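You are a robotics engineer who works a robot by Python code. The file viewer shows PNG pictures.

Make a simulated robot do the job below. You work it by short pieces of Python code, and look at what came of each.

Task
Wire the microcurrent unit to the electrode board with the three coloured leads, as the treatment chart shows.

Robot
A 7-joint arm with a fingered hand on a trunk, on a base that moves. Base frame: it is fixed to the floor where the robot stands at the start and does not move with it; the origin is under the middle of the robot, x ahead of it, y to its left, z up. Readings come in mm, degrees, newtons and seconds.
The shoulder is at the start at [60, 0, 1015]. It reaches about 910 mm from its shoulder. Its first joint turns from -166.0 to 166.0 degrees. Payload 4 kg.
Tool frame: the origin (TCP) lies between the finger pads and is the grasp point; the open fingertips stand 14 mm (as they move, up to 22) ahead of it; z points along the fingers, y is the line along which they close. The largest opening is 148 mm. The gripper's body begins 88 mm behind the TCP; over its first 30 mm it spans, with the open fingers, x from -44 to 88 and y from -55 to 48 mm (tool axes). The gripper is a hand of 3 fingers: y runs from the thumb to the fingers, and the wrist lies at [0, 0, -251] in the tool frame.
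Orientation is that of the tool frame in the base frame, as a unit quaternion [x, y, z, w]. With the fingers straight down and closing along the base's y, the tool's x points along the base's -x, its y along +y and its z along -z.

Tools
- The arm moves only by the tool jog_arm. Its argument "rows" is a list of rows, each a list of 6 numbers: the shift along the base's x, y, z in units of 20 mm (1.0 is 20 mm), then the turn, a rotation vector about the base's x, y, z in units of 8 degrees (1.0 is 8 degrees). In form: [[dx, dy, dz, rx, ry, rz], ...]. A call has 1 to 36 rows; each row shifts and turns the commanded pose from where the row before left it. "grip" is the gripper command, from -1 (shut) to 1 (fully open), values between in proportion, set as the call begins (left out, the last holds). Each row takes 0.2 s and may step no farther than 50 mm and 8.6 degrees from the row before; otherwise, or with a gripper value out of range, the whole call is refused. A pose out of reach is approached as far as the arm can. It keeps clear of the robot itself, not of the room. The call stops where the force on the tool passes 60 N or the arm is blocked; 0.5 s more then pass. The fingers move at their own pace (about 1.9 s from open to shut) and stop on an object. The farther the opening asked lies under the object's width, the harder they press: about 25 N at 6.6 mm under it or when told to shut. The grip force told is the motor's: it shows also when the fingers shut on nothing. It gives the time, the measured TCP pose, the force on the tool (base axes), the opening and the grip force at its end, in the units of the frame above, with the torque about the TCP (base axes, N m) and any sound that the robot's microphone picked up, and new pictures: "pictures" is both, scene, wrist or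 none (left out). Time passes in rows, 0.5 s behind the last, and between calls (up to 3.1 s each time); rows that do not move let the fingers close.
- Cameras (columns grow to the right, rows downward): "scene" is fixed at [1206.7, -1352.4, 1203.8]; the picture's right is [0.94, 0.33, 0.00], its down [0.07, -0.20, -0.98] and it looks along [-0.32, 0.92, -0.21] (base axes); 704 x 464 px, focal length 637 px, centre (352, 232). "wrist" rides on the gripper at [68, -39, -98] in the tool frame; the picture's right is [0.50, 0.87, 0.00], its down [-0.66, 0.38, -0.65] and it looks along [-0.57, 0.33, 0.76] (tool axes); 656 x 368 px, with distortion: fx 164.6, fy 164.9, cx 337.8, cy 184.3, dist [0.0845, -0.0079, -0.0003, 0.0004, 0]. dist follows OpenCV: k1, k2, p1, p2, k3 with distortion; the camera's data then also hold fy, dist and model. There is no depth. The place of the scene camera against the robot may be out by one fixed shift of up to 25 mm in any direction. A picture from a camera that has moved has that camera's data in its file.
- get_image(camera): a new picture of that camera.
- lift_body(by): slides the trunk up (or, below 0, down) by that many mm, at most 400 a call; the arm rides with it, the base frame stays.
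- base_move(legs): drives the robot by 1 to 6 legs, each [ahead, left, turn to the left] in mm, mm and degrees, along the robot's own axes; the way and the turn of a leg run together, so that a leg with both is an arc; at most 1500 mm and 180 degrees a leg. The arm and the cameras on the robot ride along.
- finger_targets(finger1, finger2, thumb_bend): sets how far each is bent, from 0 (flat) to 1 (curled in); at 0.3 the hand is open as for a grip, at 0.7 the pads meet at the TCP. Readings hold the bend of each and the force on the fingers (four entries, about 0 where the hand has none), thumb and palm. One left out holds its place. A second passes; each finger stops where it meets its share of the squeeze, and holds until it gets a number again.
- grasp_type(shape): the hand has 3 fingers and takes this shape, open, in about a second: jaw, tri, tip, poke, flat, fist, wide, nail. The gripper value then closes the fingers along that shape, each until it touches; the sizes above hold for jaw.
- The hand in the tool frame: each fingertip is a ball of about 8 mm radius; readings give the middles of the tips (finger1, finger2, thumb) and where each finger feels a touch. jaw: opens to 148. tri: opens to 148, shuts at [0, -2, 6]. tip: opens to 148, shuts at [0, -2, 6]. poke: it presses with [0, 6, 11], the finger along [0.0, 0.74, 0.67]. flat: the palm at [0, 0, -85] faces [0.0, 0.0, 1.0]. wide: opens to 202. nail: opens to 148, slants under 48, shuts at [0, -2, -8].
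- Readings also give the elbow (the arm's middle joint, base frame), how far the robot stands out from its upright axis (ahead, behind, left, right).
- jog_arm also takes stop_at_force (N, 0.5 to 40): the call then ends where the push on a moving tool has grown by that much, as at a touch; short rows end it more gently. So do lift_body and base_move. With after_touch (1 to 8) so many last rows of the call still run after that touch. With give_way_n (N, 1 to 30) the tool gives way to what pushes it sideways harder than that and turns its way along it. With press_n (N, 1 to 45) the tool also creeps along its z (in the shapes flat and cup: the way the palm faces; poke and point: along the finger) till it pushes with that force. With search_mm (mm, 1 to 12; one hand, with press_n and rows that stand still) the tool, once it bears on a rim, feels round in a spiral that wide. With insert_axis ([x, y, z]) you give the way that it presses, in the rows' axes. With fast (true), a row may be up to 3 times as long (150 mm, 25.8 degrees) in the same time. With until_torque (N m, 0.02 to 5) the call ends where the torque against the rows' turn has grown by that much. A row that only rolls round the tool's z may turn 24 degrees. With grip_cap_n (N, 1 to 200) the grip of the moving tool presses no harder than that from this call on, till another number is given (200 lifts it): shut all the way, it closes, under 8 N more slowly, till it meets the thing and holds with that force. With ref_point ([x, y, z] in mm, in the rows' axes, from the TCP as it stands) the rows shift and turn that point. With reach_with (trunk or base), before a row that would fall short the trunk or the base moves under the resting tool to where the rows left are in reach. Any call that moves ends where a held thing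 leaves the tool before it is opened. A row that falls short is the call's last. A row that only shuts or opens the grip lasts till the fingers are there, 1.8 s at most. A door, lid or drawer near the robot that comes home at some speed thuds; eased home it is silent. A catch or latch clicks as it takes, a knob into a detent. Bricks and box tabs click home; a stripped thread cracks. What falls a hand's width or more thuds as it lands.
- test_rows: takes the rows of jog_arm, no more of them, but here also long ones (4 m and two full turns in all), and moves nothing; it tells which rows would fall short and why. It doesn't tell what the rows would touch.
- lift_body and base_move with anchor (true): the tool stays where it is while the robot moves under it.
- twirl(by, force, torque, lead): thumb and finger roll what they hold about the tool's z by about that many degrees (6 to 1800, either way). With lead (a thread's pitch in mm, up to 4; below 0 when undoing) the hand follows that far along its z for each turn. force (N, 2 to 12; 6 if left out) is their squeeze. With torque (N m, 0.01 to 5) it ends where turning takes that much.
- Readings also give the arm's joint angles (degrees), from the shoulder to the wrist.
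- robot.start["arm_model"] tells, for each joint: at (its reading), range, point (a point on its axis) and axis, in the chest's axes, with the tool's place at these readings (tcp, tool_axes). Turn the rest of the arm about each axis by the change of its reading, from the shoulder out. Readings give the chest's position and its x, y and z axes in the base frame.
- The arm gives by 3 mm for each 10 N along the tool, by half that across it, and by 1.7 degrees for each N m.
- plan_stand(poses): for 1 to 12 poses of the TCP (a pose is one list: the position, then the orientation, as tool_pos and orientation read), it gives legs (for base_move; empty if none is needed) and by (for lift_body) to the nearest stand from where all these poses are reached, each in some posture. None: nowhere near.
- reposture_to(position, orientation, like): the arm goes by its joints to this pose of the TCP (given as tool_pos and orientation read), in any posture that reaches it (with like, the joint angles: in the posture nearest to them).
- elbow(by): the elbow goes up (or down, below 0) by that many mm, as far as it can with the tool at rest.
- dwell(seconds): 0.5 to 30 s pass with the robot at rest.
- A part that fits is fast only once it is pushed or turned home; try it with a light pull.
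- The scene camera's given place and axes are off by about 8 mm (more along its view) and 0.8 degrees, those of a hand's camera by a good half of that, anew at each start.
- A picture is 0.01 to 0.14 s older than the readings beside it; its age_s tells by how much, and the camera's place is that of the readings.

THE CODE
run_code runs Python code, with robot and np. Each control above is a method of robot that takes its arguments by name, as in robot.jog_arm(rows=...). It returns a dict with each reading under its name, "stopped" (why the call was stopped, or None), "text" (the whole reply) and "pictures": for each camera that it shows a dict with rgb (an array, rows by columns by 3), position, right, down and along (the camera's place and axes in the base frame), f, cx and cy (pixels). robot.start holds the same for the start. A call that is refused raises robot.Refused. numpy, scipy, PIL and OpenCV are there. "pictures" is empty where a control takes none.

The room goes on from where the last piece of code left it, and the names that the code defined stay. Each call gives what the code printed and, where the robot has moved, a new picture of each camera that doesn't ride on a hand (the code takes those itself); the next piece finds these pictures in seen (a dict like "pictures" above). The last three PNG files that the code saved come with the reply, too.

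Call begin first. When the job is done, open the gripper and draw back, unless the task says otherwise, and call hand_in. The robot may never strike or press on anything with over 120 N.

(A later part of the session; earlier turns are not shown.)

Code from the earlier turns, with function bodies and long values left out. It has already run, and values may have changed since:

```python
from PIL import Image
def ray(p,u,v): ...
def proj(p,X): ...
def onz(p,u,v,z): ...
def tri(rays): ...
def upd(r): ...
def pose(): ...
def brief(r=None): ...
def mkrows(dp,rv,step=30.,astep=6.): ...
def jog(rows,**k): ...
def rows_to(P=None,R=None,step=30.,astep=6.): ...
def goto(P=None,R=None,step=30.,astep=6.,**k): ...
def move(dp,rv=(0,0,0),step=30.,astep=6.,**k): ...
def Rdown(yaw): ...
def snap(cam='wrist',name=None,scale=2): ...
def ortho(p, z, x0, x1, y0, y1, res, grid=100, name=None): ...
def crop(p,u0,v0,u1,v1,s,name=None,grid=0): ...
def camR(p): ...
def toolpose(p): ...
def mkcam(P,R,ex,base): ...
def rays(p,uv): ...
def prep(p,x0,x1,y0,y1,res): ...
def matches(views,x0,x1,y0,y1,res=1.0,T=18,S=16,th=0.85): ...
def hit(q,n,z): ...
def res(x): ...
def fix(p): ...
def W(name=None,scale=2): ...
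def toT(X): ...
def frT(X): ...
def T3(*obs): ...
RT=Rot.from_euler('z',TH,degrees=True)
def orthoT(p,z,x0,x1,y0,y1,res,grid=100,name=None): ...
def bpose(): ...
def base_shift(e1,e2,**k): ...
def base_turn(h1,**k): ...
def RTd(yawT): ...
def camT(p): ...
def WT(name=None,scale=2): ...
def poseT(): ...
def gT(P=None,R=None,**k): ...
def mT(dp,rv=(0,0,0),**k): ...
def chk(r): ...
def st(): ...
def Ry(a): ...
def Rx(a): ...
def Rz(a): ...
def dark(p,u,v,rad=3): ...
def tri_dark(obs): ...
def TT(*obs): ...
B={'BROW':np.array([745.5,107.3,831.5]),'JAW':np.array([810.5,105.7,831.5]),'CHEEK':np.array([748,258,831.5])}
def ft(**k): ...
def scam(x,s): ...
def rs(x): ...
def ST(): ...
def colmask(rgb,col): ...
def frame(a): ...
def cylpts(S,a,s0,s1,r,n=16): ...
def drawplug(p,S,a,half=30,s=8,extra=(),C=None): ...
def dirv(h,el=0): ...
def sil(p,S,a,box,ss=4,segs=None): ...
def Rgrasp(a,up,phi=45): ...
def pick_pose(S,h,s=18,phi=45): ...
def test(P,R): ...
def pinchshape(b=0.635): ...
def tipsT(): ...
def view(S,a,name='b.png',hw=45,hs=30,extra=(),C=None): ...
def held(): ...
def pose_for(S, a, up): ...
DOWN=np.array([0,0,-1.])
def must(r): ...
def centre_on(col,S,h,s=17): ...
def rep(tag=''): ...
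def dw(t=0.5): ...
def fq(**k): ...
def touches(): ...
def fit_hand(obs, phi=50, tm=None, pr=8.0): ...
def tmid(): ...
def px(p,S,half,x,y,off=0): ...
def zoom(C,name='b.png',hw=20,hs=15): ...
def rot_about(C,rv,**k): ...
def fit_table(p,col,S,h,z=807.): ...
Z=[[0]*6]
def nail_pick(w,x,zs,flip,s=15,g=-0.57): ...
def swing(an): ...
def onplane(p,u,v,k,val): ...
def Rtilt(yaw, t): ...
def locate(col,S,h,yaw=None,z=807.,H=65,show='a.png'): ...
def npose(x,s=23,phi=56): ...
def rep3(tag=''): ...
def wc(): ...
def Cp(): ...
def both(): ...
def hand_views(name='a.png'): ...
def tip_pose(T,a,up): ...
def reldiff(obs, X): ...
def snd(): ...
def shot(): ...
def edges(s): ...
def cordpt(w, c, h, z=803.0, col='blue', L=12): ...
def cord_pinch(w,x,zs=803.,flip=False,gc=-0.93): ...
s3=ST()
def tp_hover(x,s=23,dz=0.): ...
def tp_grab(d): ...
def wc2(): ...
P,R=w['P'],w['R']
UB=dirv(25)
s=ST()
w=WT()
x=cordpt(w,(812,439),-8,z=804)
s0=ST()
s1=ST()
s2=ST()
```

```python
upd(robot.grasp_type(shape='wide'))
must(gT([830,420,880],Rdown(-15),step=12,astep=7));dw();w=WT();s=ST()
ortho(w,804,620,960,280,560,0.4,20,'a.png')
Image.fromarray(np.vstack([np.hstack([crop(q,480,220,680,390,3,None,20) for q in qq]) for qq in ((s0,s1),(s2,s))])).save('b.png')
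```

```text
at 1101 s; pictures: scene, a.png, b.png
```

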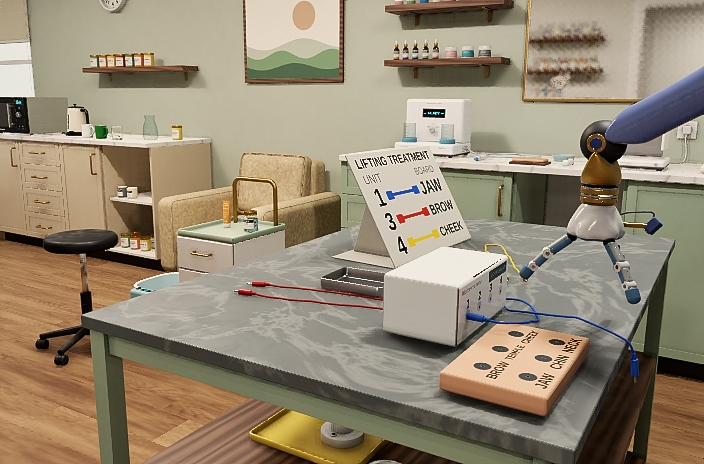

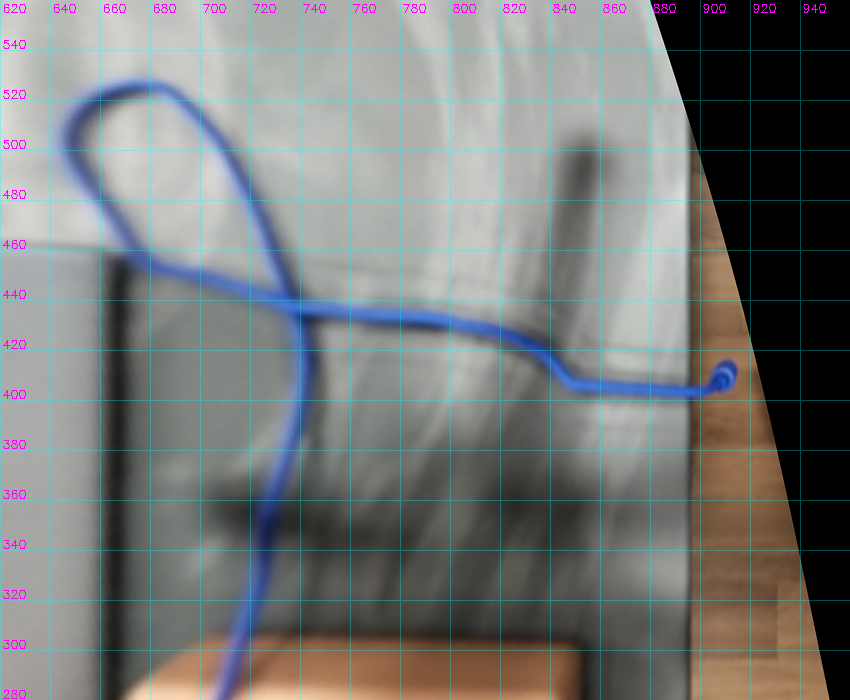

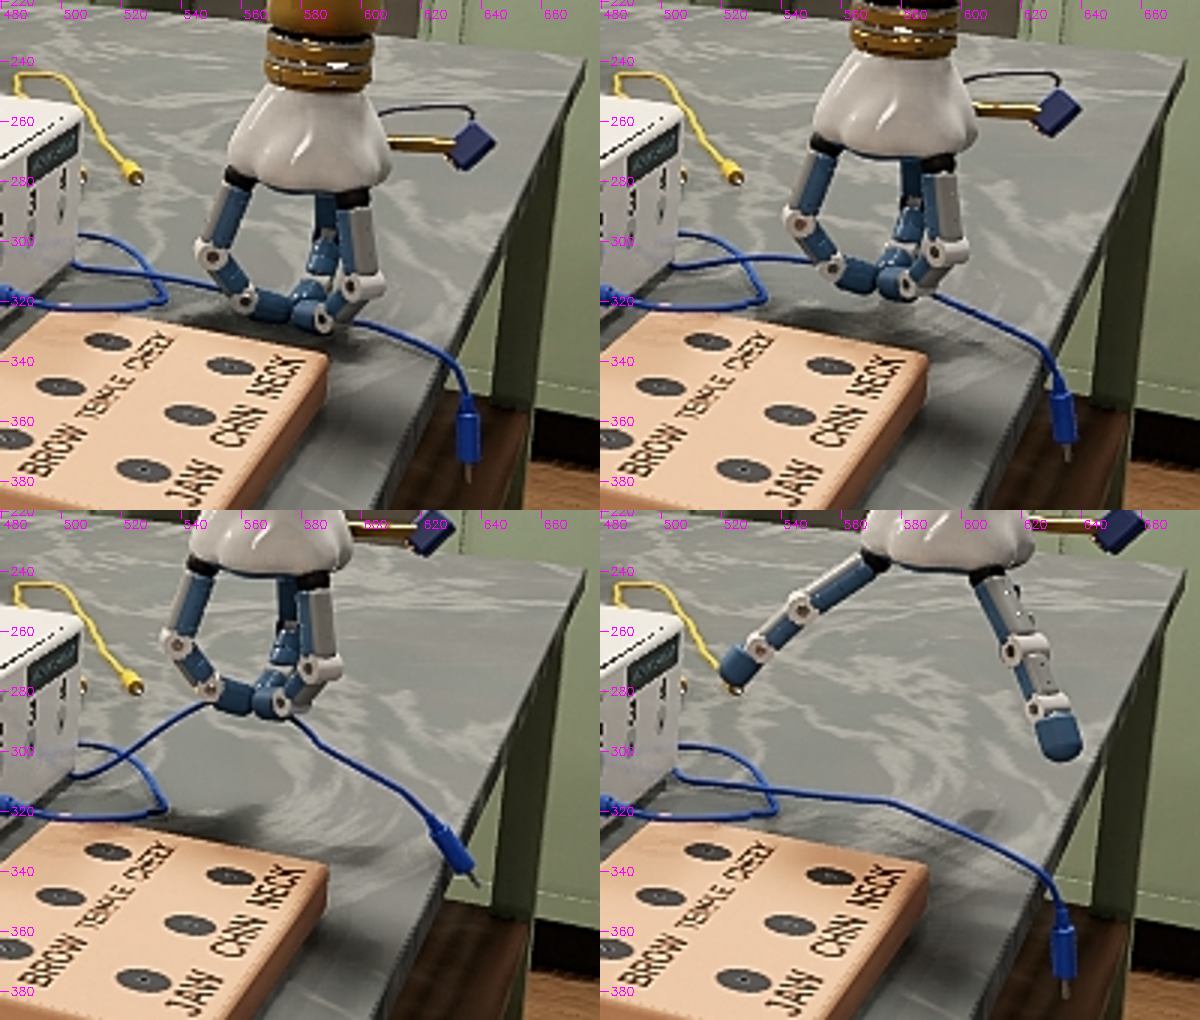

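```python
must(gT([803,427,870],Rdown(-10),step=12,astep=7));dw();w=WT()
x=cordpt(w,(803,429),-10,z=805);print(x)
cord_pinch(w,x,gc=-0.93)
s0=ST()
r=jog(mkrows(RT.apply([-45,35,0]),np.array([0,0,0.]),3,2),press_n=2);rep3('drag');s1=ST()
r=jog(mkrows(RT.apply([-25,45,0]),np.array([0,0,5.]),3,2),press_n=2);rep3('drag');s2=ST()
r=jog(mkrows(RT.apply([-12,40,0]),np.array([0,0,10.]),3,2),press_n=2);rep3('drag');s3=ST();w=WT('b.png')
Image.fromarray(np.vstack([np.hstack([crop(q,480,220,680,390,3,None,20) for q in qq]) for qq in ((s0,s1),(s2,s3))])).save('a.png')
```

```text
[803.09 429.51 -12.07]
   ! stopped in row 12: the force on the tool changed by as much as was asked; the commanded pose now lies on the row's line, as far along as the tool got
shut z 798.1999999999999 F [-0.1   0.57  1.96] tips [[8.3, 4.4, -9.9], [-7.2, 3.6, -9.2], [-0.6, -9.9, -9.6]] ff [0.8, 0.1, 0.0] 0.8 touch [[5.1, 4.9, -5.1], None, [0.9, -10.3, -2.3]] w 7.0 3.2
drag z 800.8999999999999 F [-0.01 -0.41  2.2 ] tips [[8.7, 4.8, -8.4], [-10.0, 4.8, -8.4], [0.1, -11.1, -8.5]] ff [0.7, 0.7, 0.0] 0.6 touch [[8.9, 4.7, -0.1], [-9.7, 5.0, 0.1], [-0.6, -10.1, -0.2]] w 4.7 0.1
drag z 800.0999999999999 F [-0.51 -1.95  3.6 ] tips [[8.7, 4.8, -8.4], [-8.5, 5.1, -8.9], [-0.7, -11.1, -7.7]] ff [0.1, 2.6, 0.0] 0.1 touch [None, [-7.7, 5.7, 0.3], None] w 5.6 0.1
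drag z 799.8999999999999 F [ 1.25 -1.06  3.4 ] tips [[8.7, 4.8, -8.4], [-8.5, 5.1, -8.9], [-0.7, -11.1, -7.7]] ff [0.3, 2.6, 0.1] 0.4 touch [[8.9, 5.2, 0.0], [-9.8, 4.8, 0.5], [0.4, -11.4, -0.5]] w 6.0 0.2
at 1128 s; pictures: scene, b.png, a.png
```

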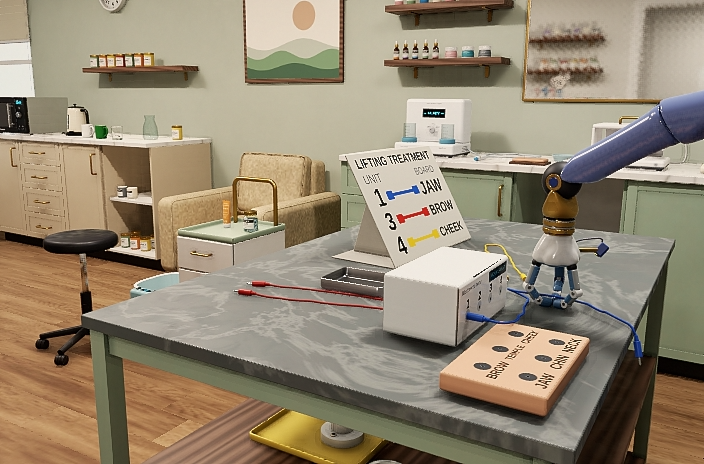

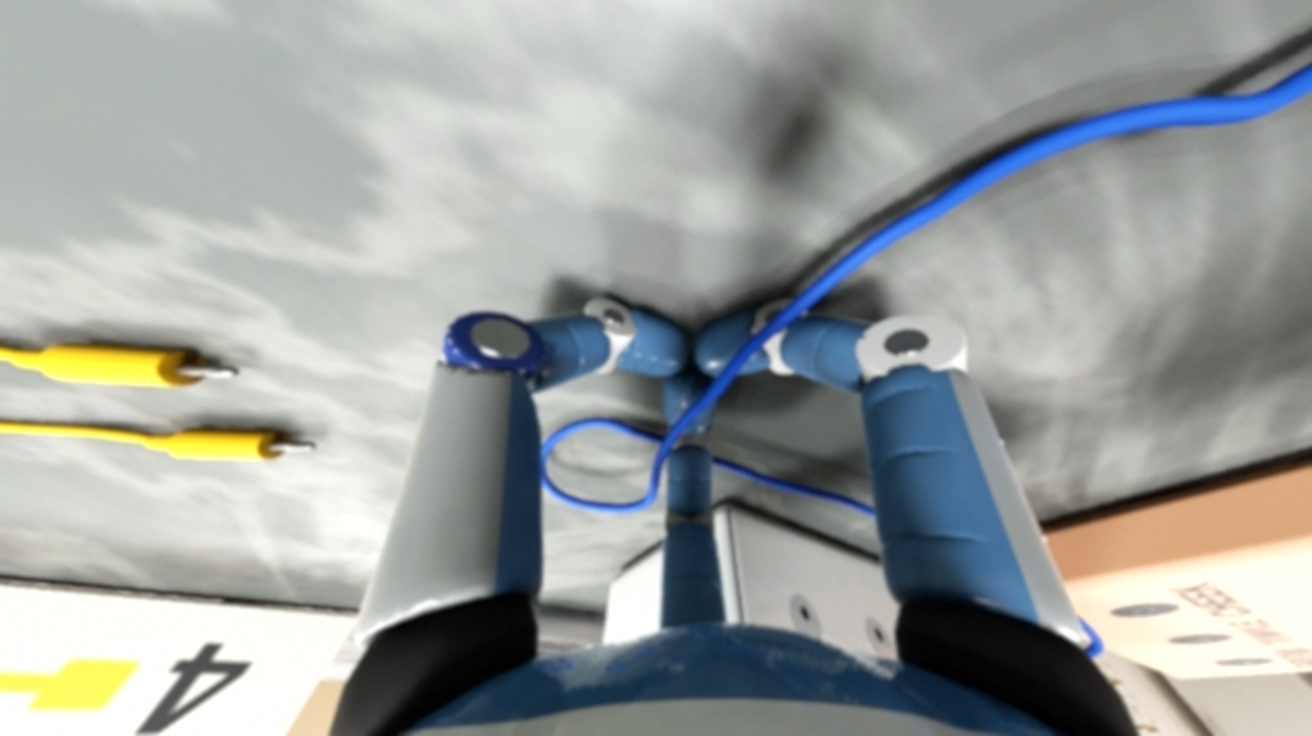

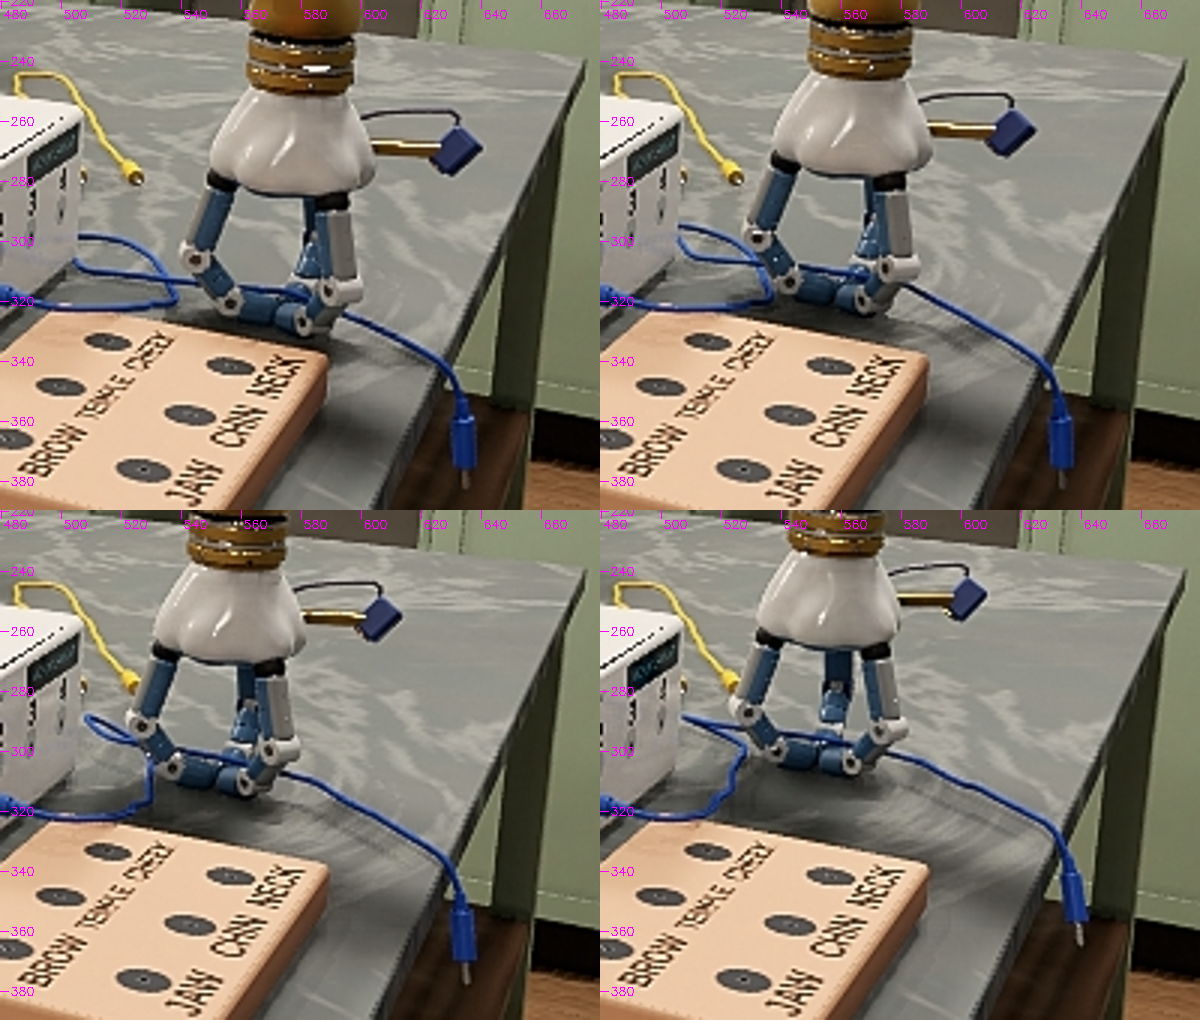

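```python
must(jog(mkrows(RT.apply([0,0,2.]),np.zeros(3),1)+Z*4,grip=-1,grip_cap_n=4));rep3()
must(mT([10,0,60],step=6));s0=ST()
must(mT([0,0,60],step=6));s1=ST()
must(mT([0,0,50],step=6));s2=ST()
must(mT([0,0,40],step=6));dw();s3=ST();w=WT('b.png');st()
Image.fromarray(np.vstack([np.hstack([crop(q,480,170,680,370,3,None,20) for q in qq]) for qq in ((s0,s1),(s2,s3))])).save('a.png')
```

```text
z 800.9999999999999 F [0.29 0.23 5.11] tips [[7.8, 3.7, -5.3], [-5.6, 3.4, -4.5], [0.2, -6.3, -4.5]] ff [0.0, 0.0, 0.1] 0.0 touch None w 0.0 3.9
P [ 750.05  534.78 1010.2 ] z [ 0.    0.01 -1.  ] F [-0.24 -0.13 -0.26] w 0.0 gf 3.7 J [38.6, 28.0, 23.6, 64.1, -11.1, 89.9, -109.9]
at 1139 s; pictures: scene, b.png, a.png
```

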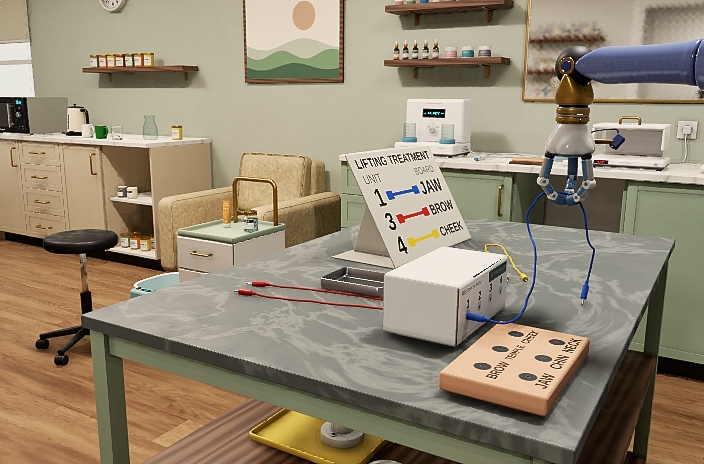

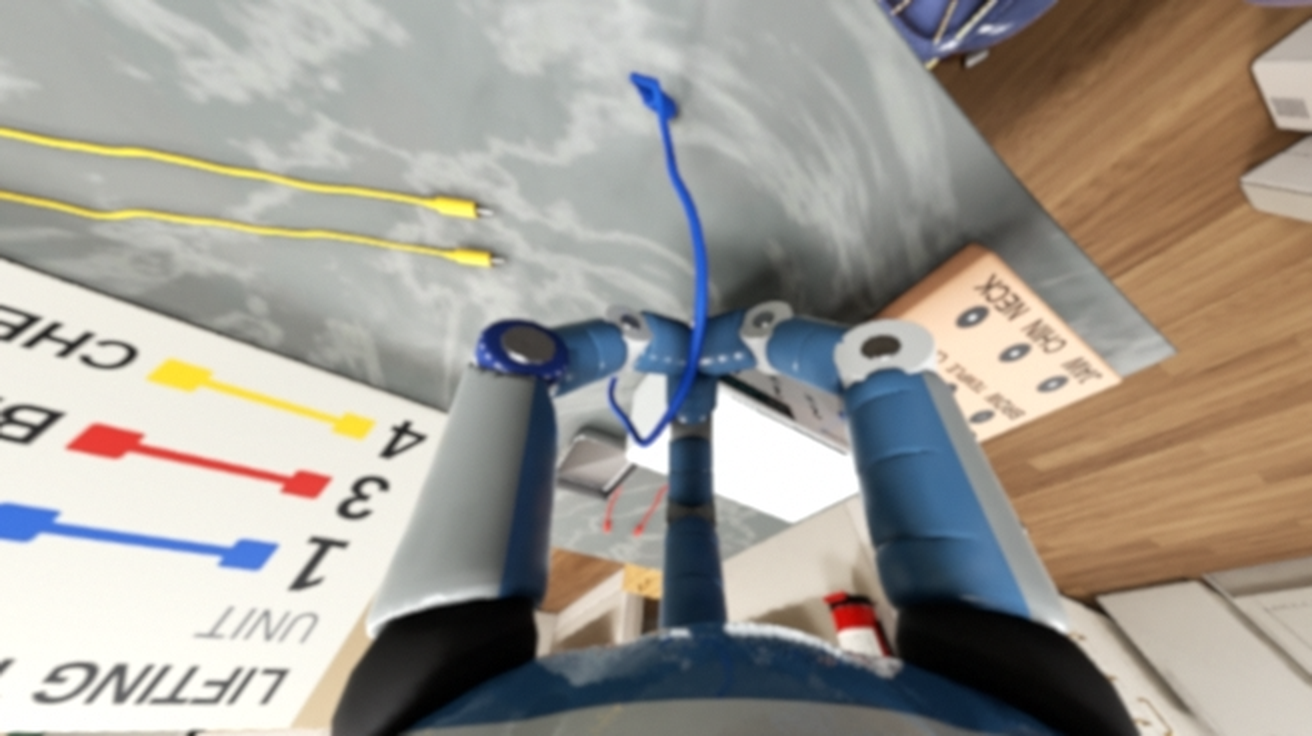

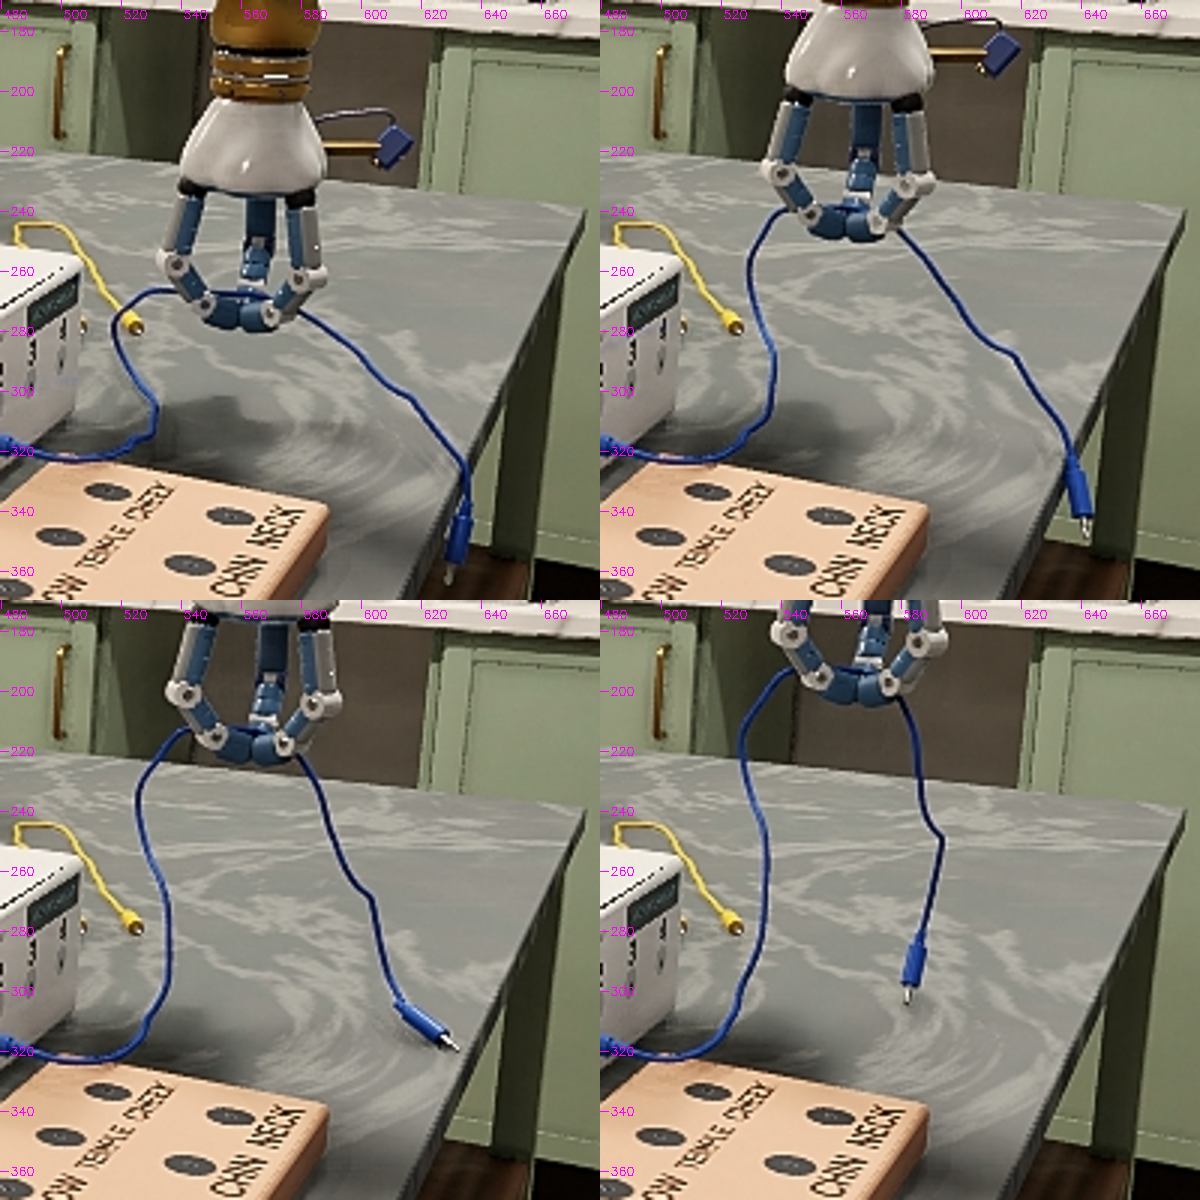

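```python
must(mT([15,0,10],step=5))
base_shift(1275,440);s0=ST()
must(gT([770,645,1015],Rdown(50),step=6,astep=3));dw(1);s1=ST();st()
must(gT([775,600,960],Rdown(52),step=5,astep=3));s2=ST()
must(gT([778,550,900],Rdown(55),step=5,astep=3));dw();s3=ST();w=WT('b.png');st()
Image.fromarray(np.vstack([np.hstack([crop(q,480,170,680,370,3,None,20) for q in qq]) for qq in ((s0,s1),(s2,s3))])).save('a.png')
```

```text
base (array([1273.18,  438.13]), np.float64(180.63837885873906)) None [563.0, 326.0, 318.0, 326.0]
P [ 769.73  643.24 1014.5 ] z [ 0. -0. -1.] F [ 0.06 -0.32 -0.39] w 0.0 gf 4.5 J [45.8, 25.5, 31.5, 68.7, -13.0, 89.2, -156.0]
P [777.46 550.11 901.6 ] z [-0. -0. -1.] F [ 0.29 -0.25  0.34] w 0.0 gf 4.0 J [41.7, 21.4, 33.8, 95.8, -12.6, 66.7, -149.0]
at 1154 s; pictures: scene, b.png, a.png
```

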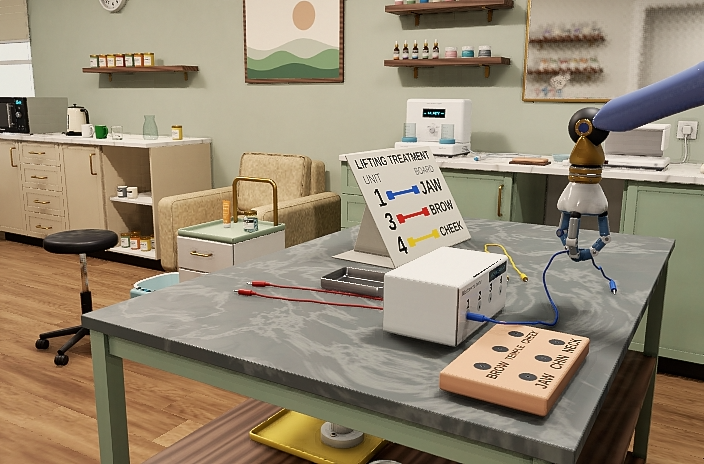

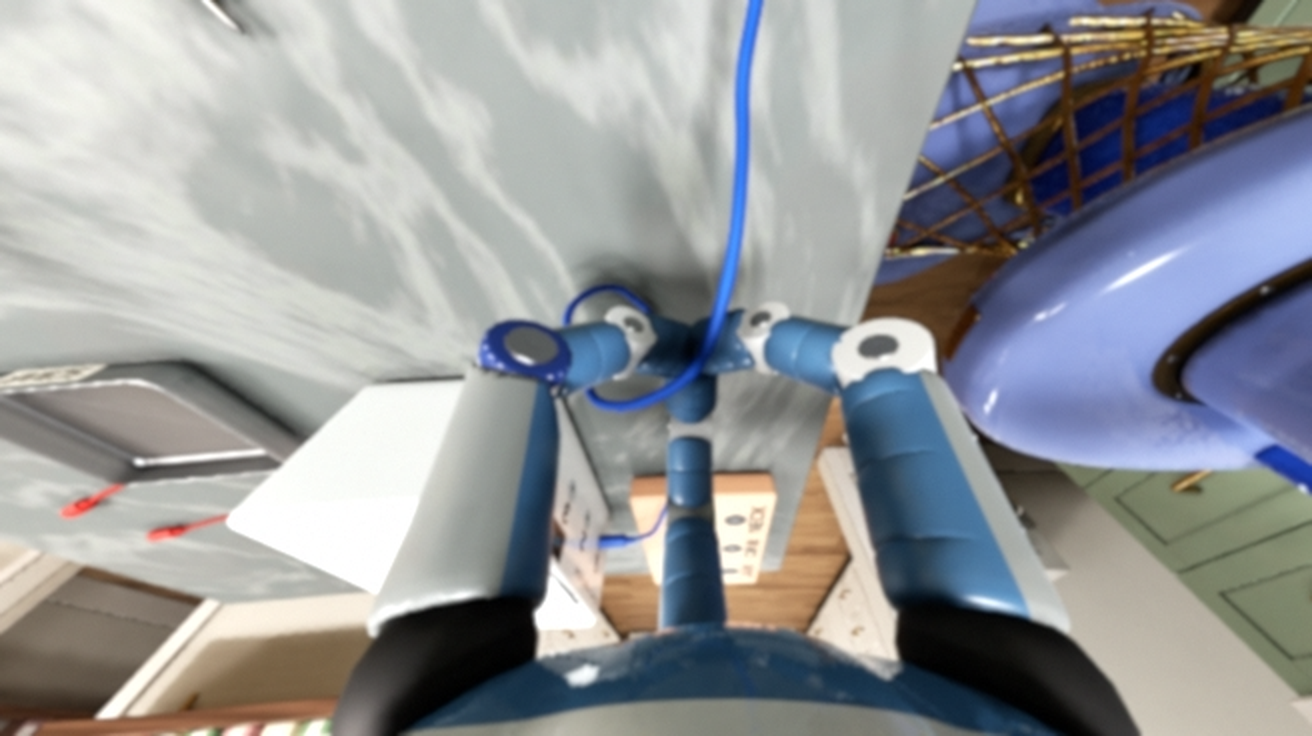

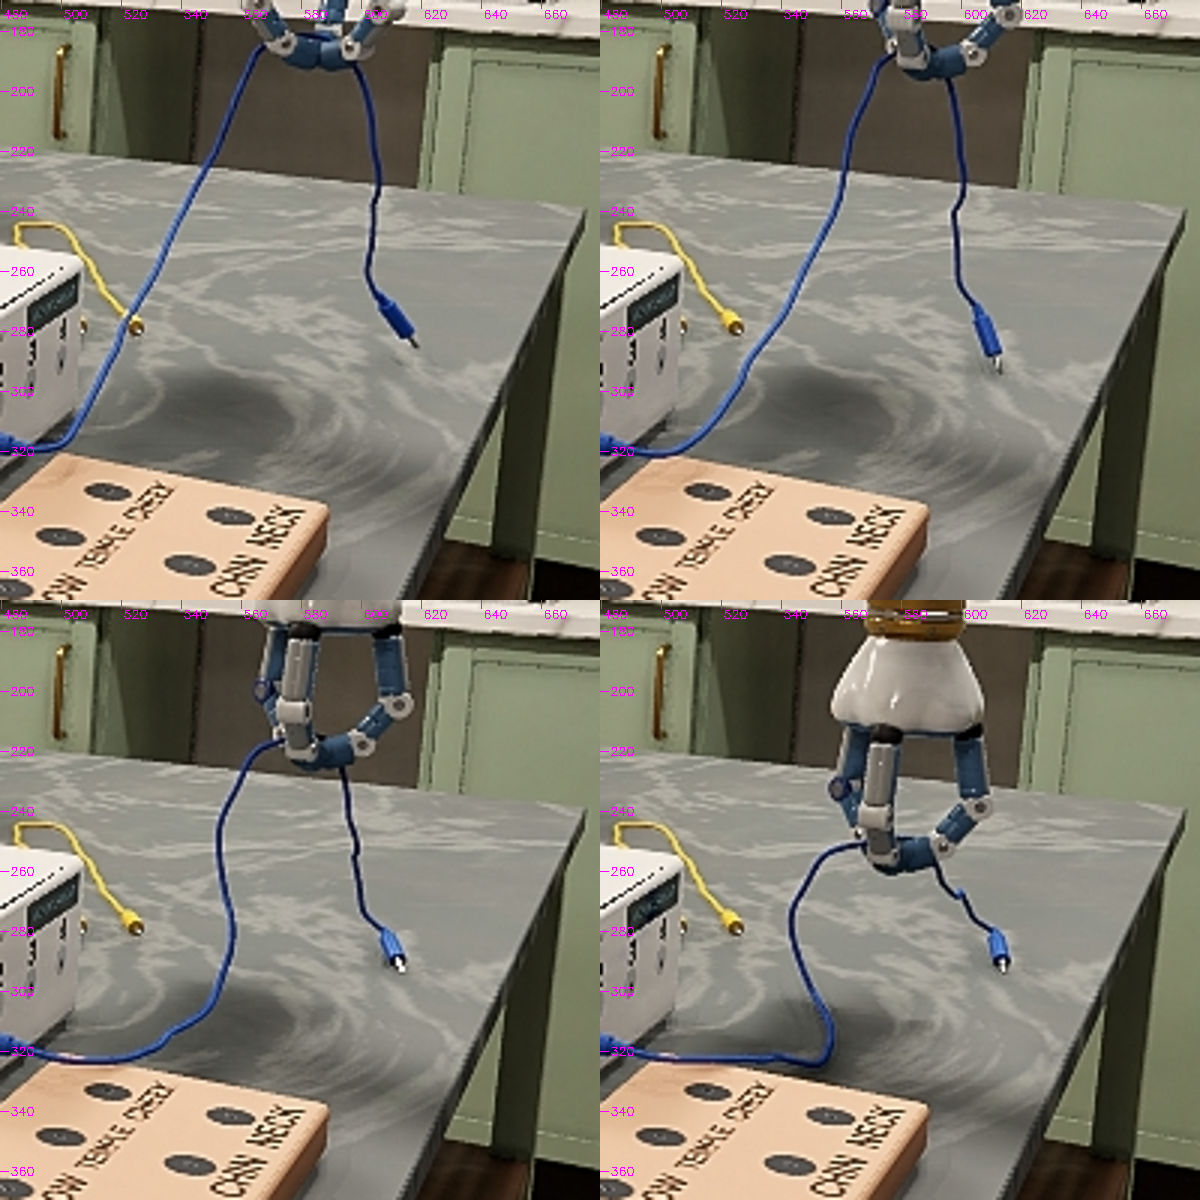

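```python
must(gT([762,650,1030],Rdown(50),step=6,astep=3));dw(2);s0=ST()
must(gT([765,600,1010],Rdown(50),step=4,astep=3));s1=ST()
must(gT([768,545,985],Rdown(52),step=4,astep=3));s2=ST()
must(gT([770,495,930],Rdown(55),step=5,astep=3));dw();s3=ST();w=WT('b.png');st()
Image.fromarray(np.vstack([np.hstack([crop(q,480,170,680,370,3,None,20) for q in qq]) for qq in ((s0,s1),(s2,s3))])).save('a.png')
```

```text
P [768.58 494.75 929.7 ] z [-0. -0. -1.] F [-0.28 -0.17 -0.5 ] w 0.0 gf 4.1 J [35.4, 19.5, 34.7, 93.2, -11.5, 70.7, -142.6]
at 1174 s; pictures: scene, b.png, a.png
```

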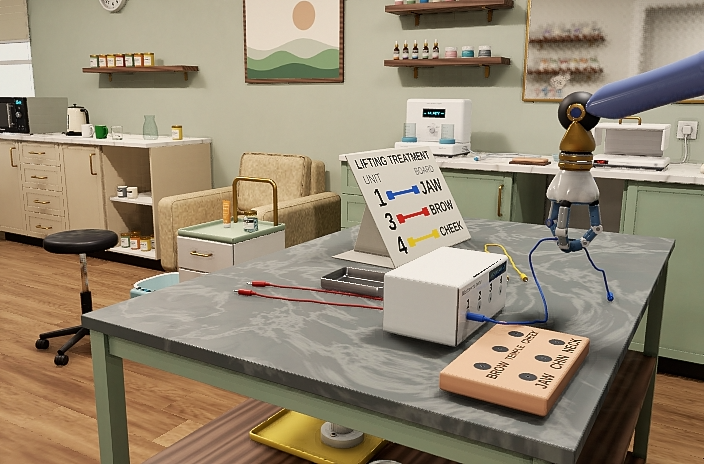

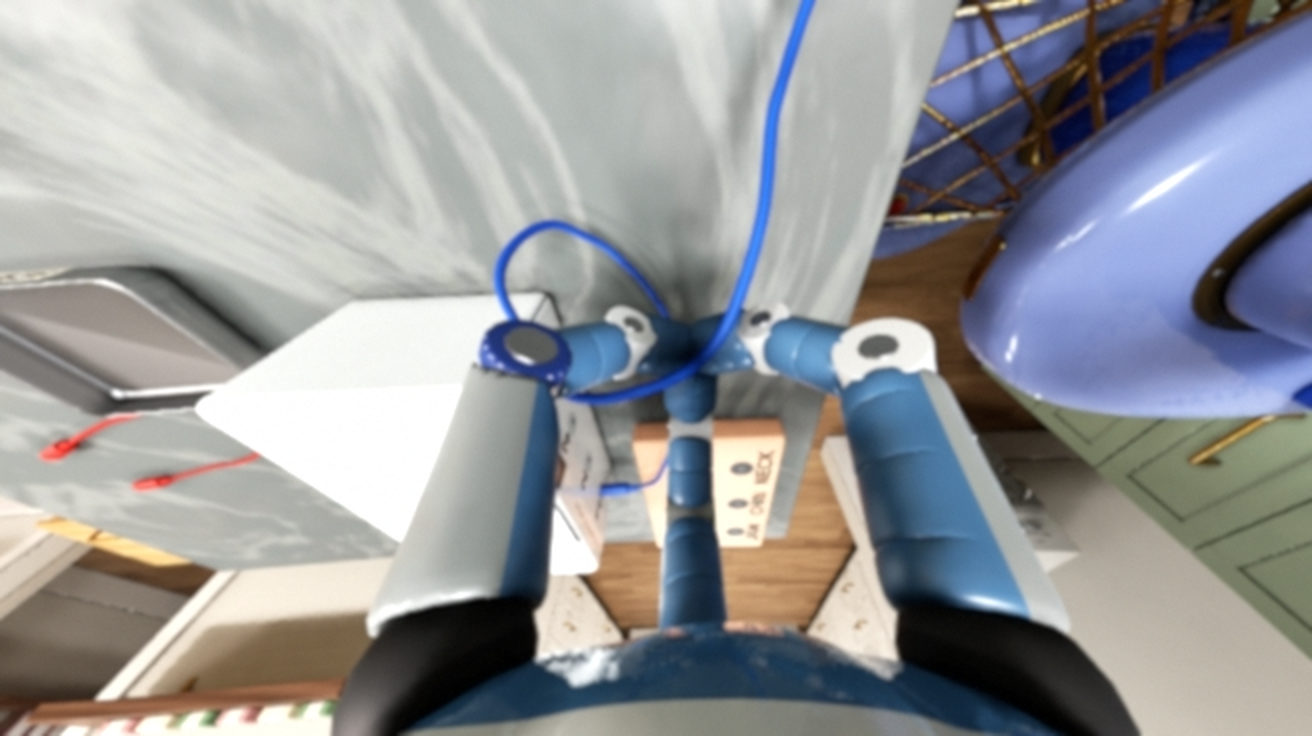

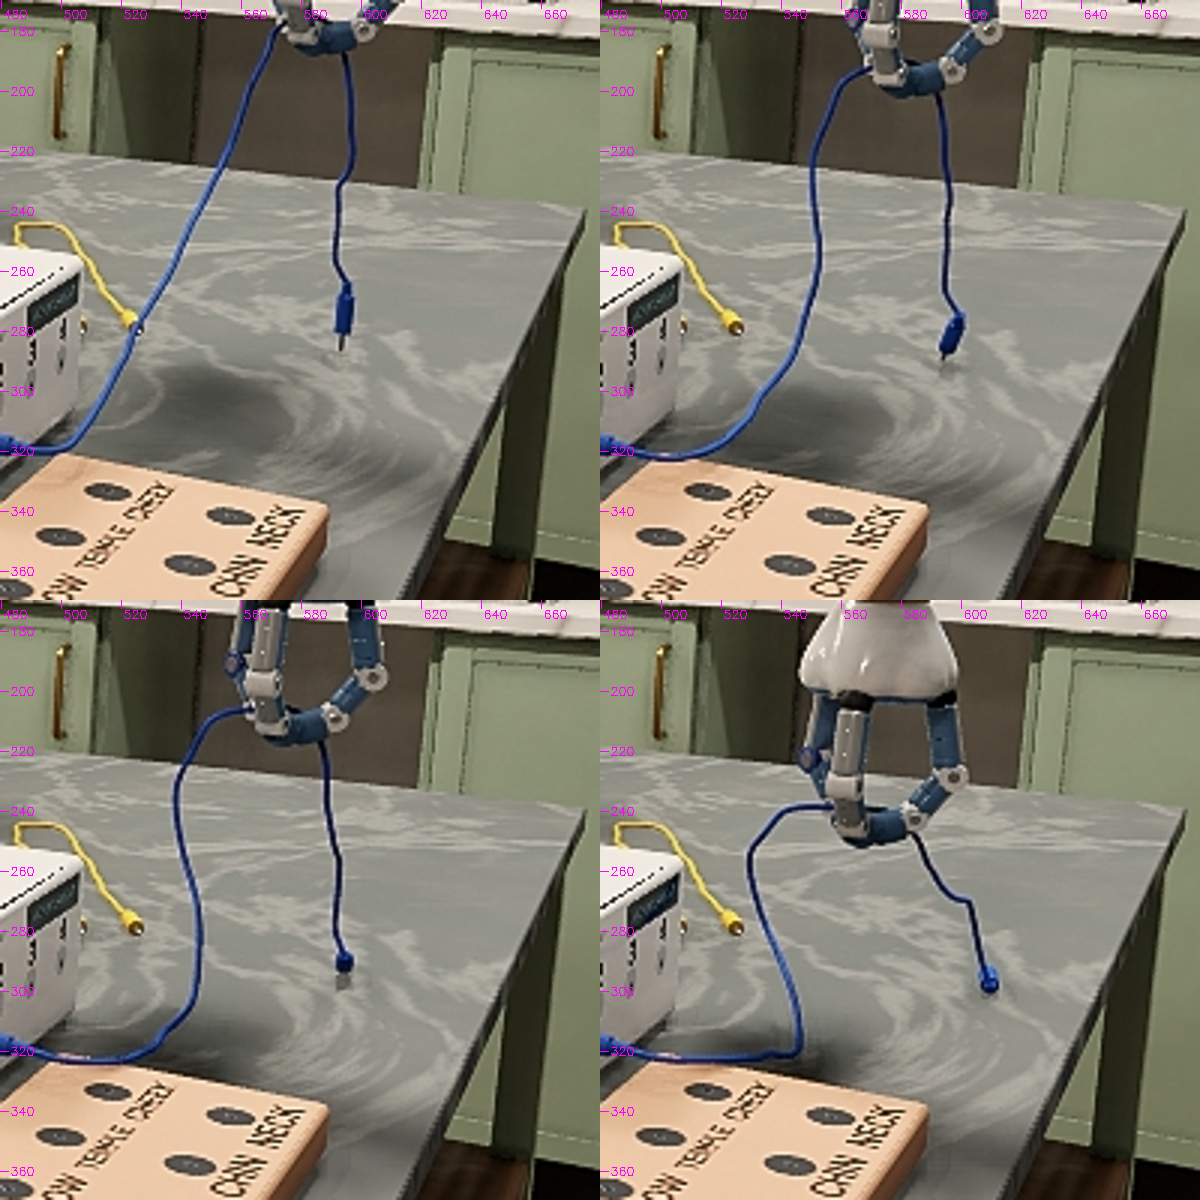

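```python
must(gT([765,445,880],Rdown(60),step=5,astep=3));s0=ST()
must(gT([765,420,825],Rdown(62),step=5,astep=3));s1=ST()
must(jog(Z*6,grip=-0.3));s2=ST()
must(mT([0,0,60],step=6));s3=ST()
must(gT([800,530,900],Rdown(20),step=10,astep=5));upd(robot.grasp_type(shape='wide'));dw();w=WT('b.png')
ortho(w,805,620,920,340,700,0.4,20,'c.png');
Image.fromarray(np.vstack([np.hstack([crop(q,480,220,680,370,3,None,20) for q in qq]) for qq in ((s0,s1),(s2,s3))])).save('a.png')
```

```text
at 1191 s; pictures: scene, b.png, c.png, a.png
```

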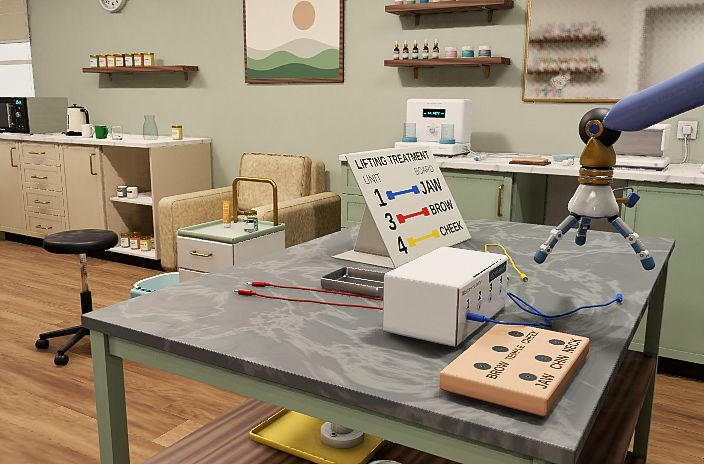

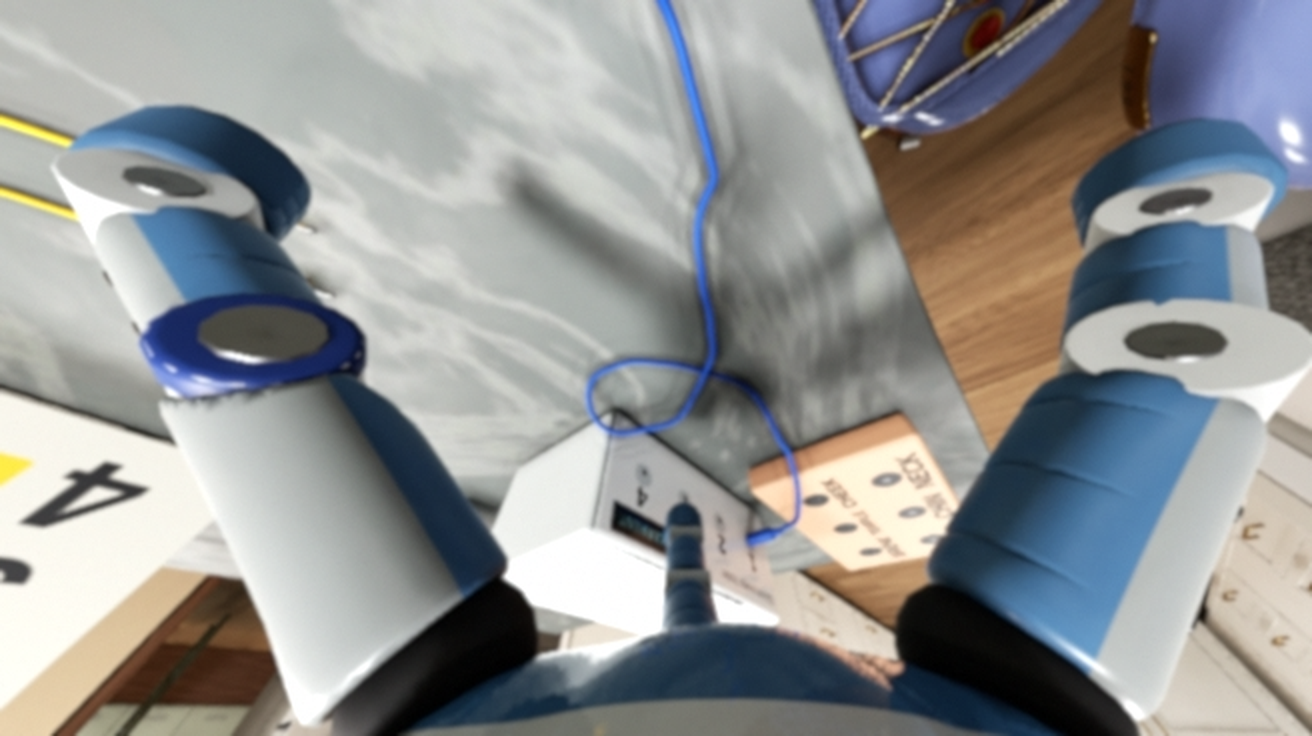

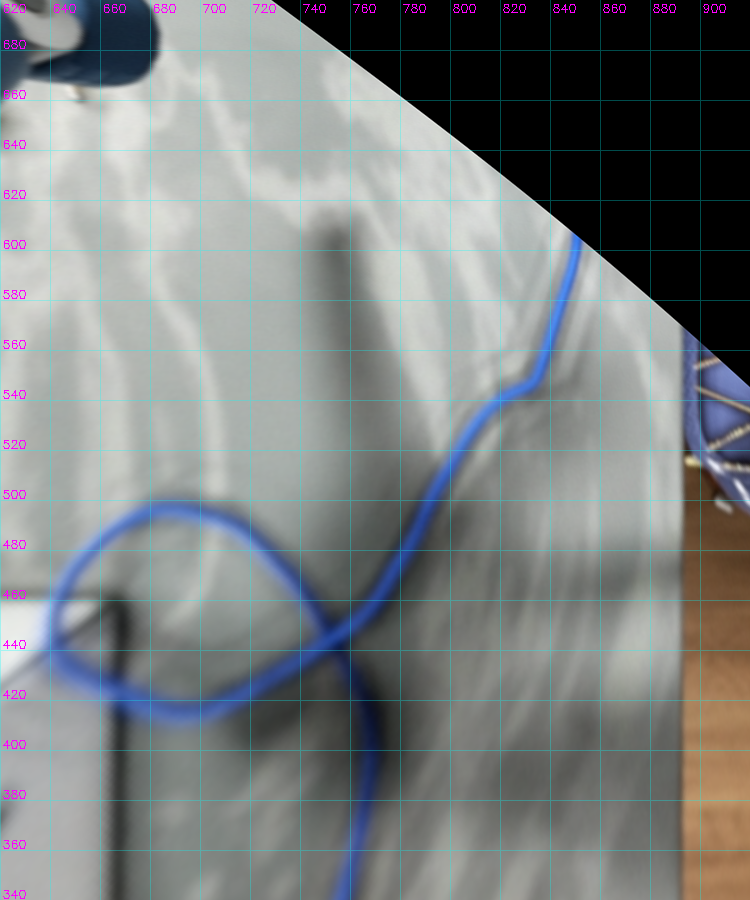

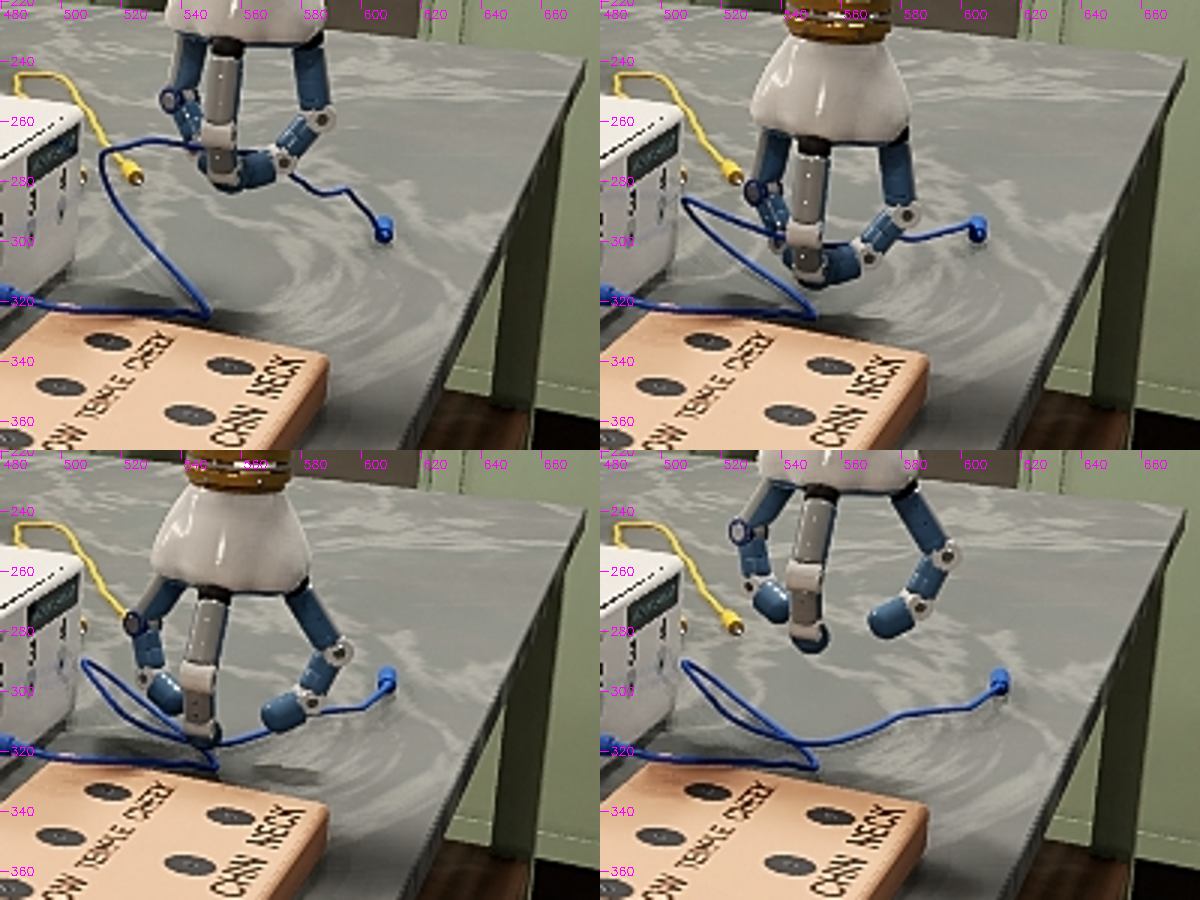

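```python
must(gT([845,630,872],Rdown(10),step=10,astep=5));dw();w=WT()
ortho(w,807,790,910,570,690,0.2,10,'c.png')
m=colmask(w['rgb'],'blue')
print(onz(ST(),619,297,807) if True else 0)
```

```text
[849.05 638.88 807.  ]
at 1198 s; pictures: scene, c.png
```

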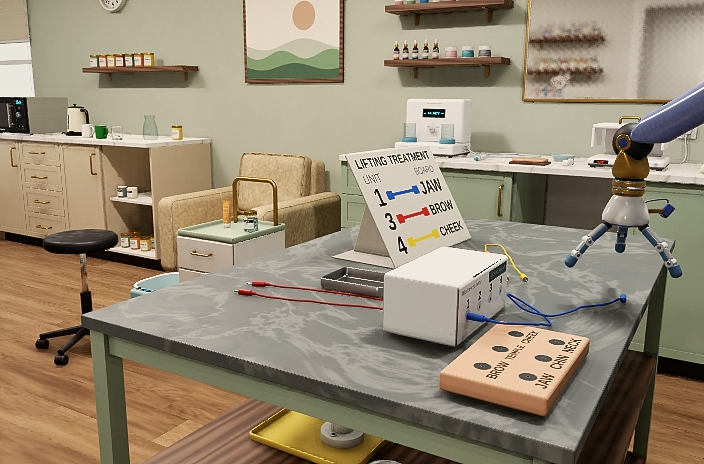

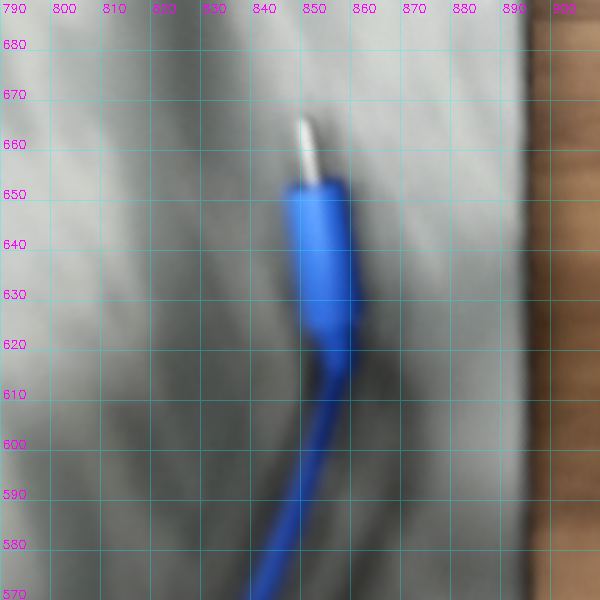

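```python
x=fit_table(w,'blue',(853,653),98);print(x)
w,d=tp_hover(x,s=20)
```

```text
[853.47 652.35  96.19]
P [853.75 642.39 823.2 ] z [-0.06  0.55 -0.83] F [-0.21  0.1  -0.11] w 23.3 gf 0.0 J [27.1, 15.5, 17.4, 126.4, -58.1, 45.1, -61.4]
d [  0.88   1.1  -18.93]
at 1207 s; pictures: scene, b.png
```

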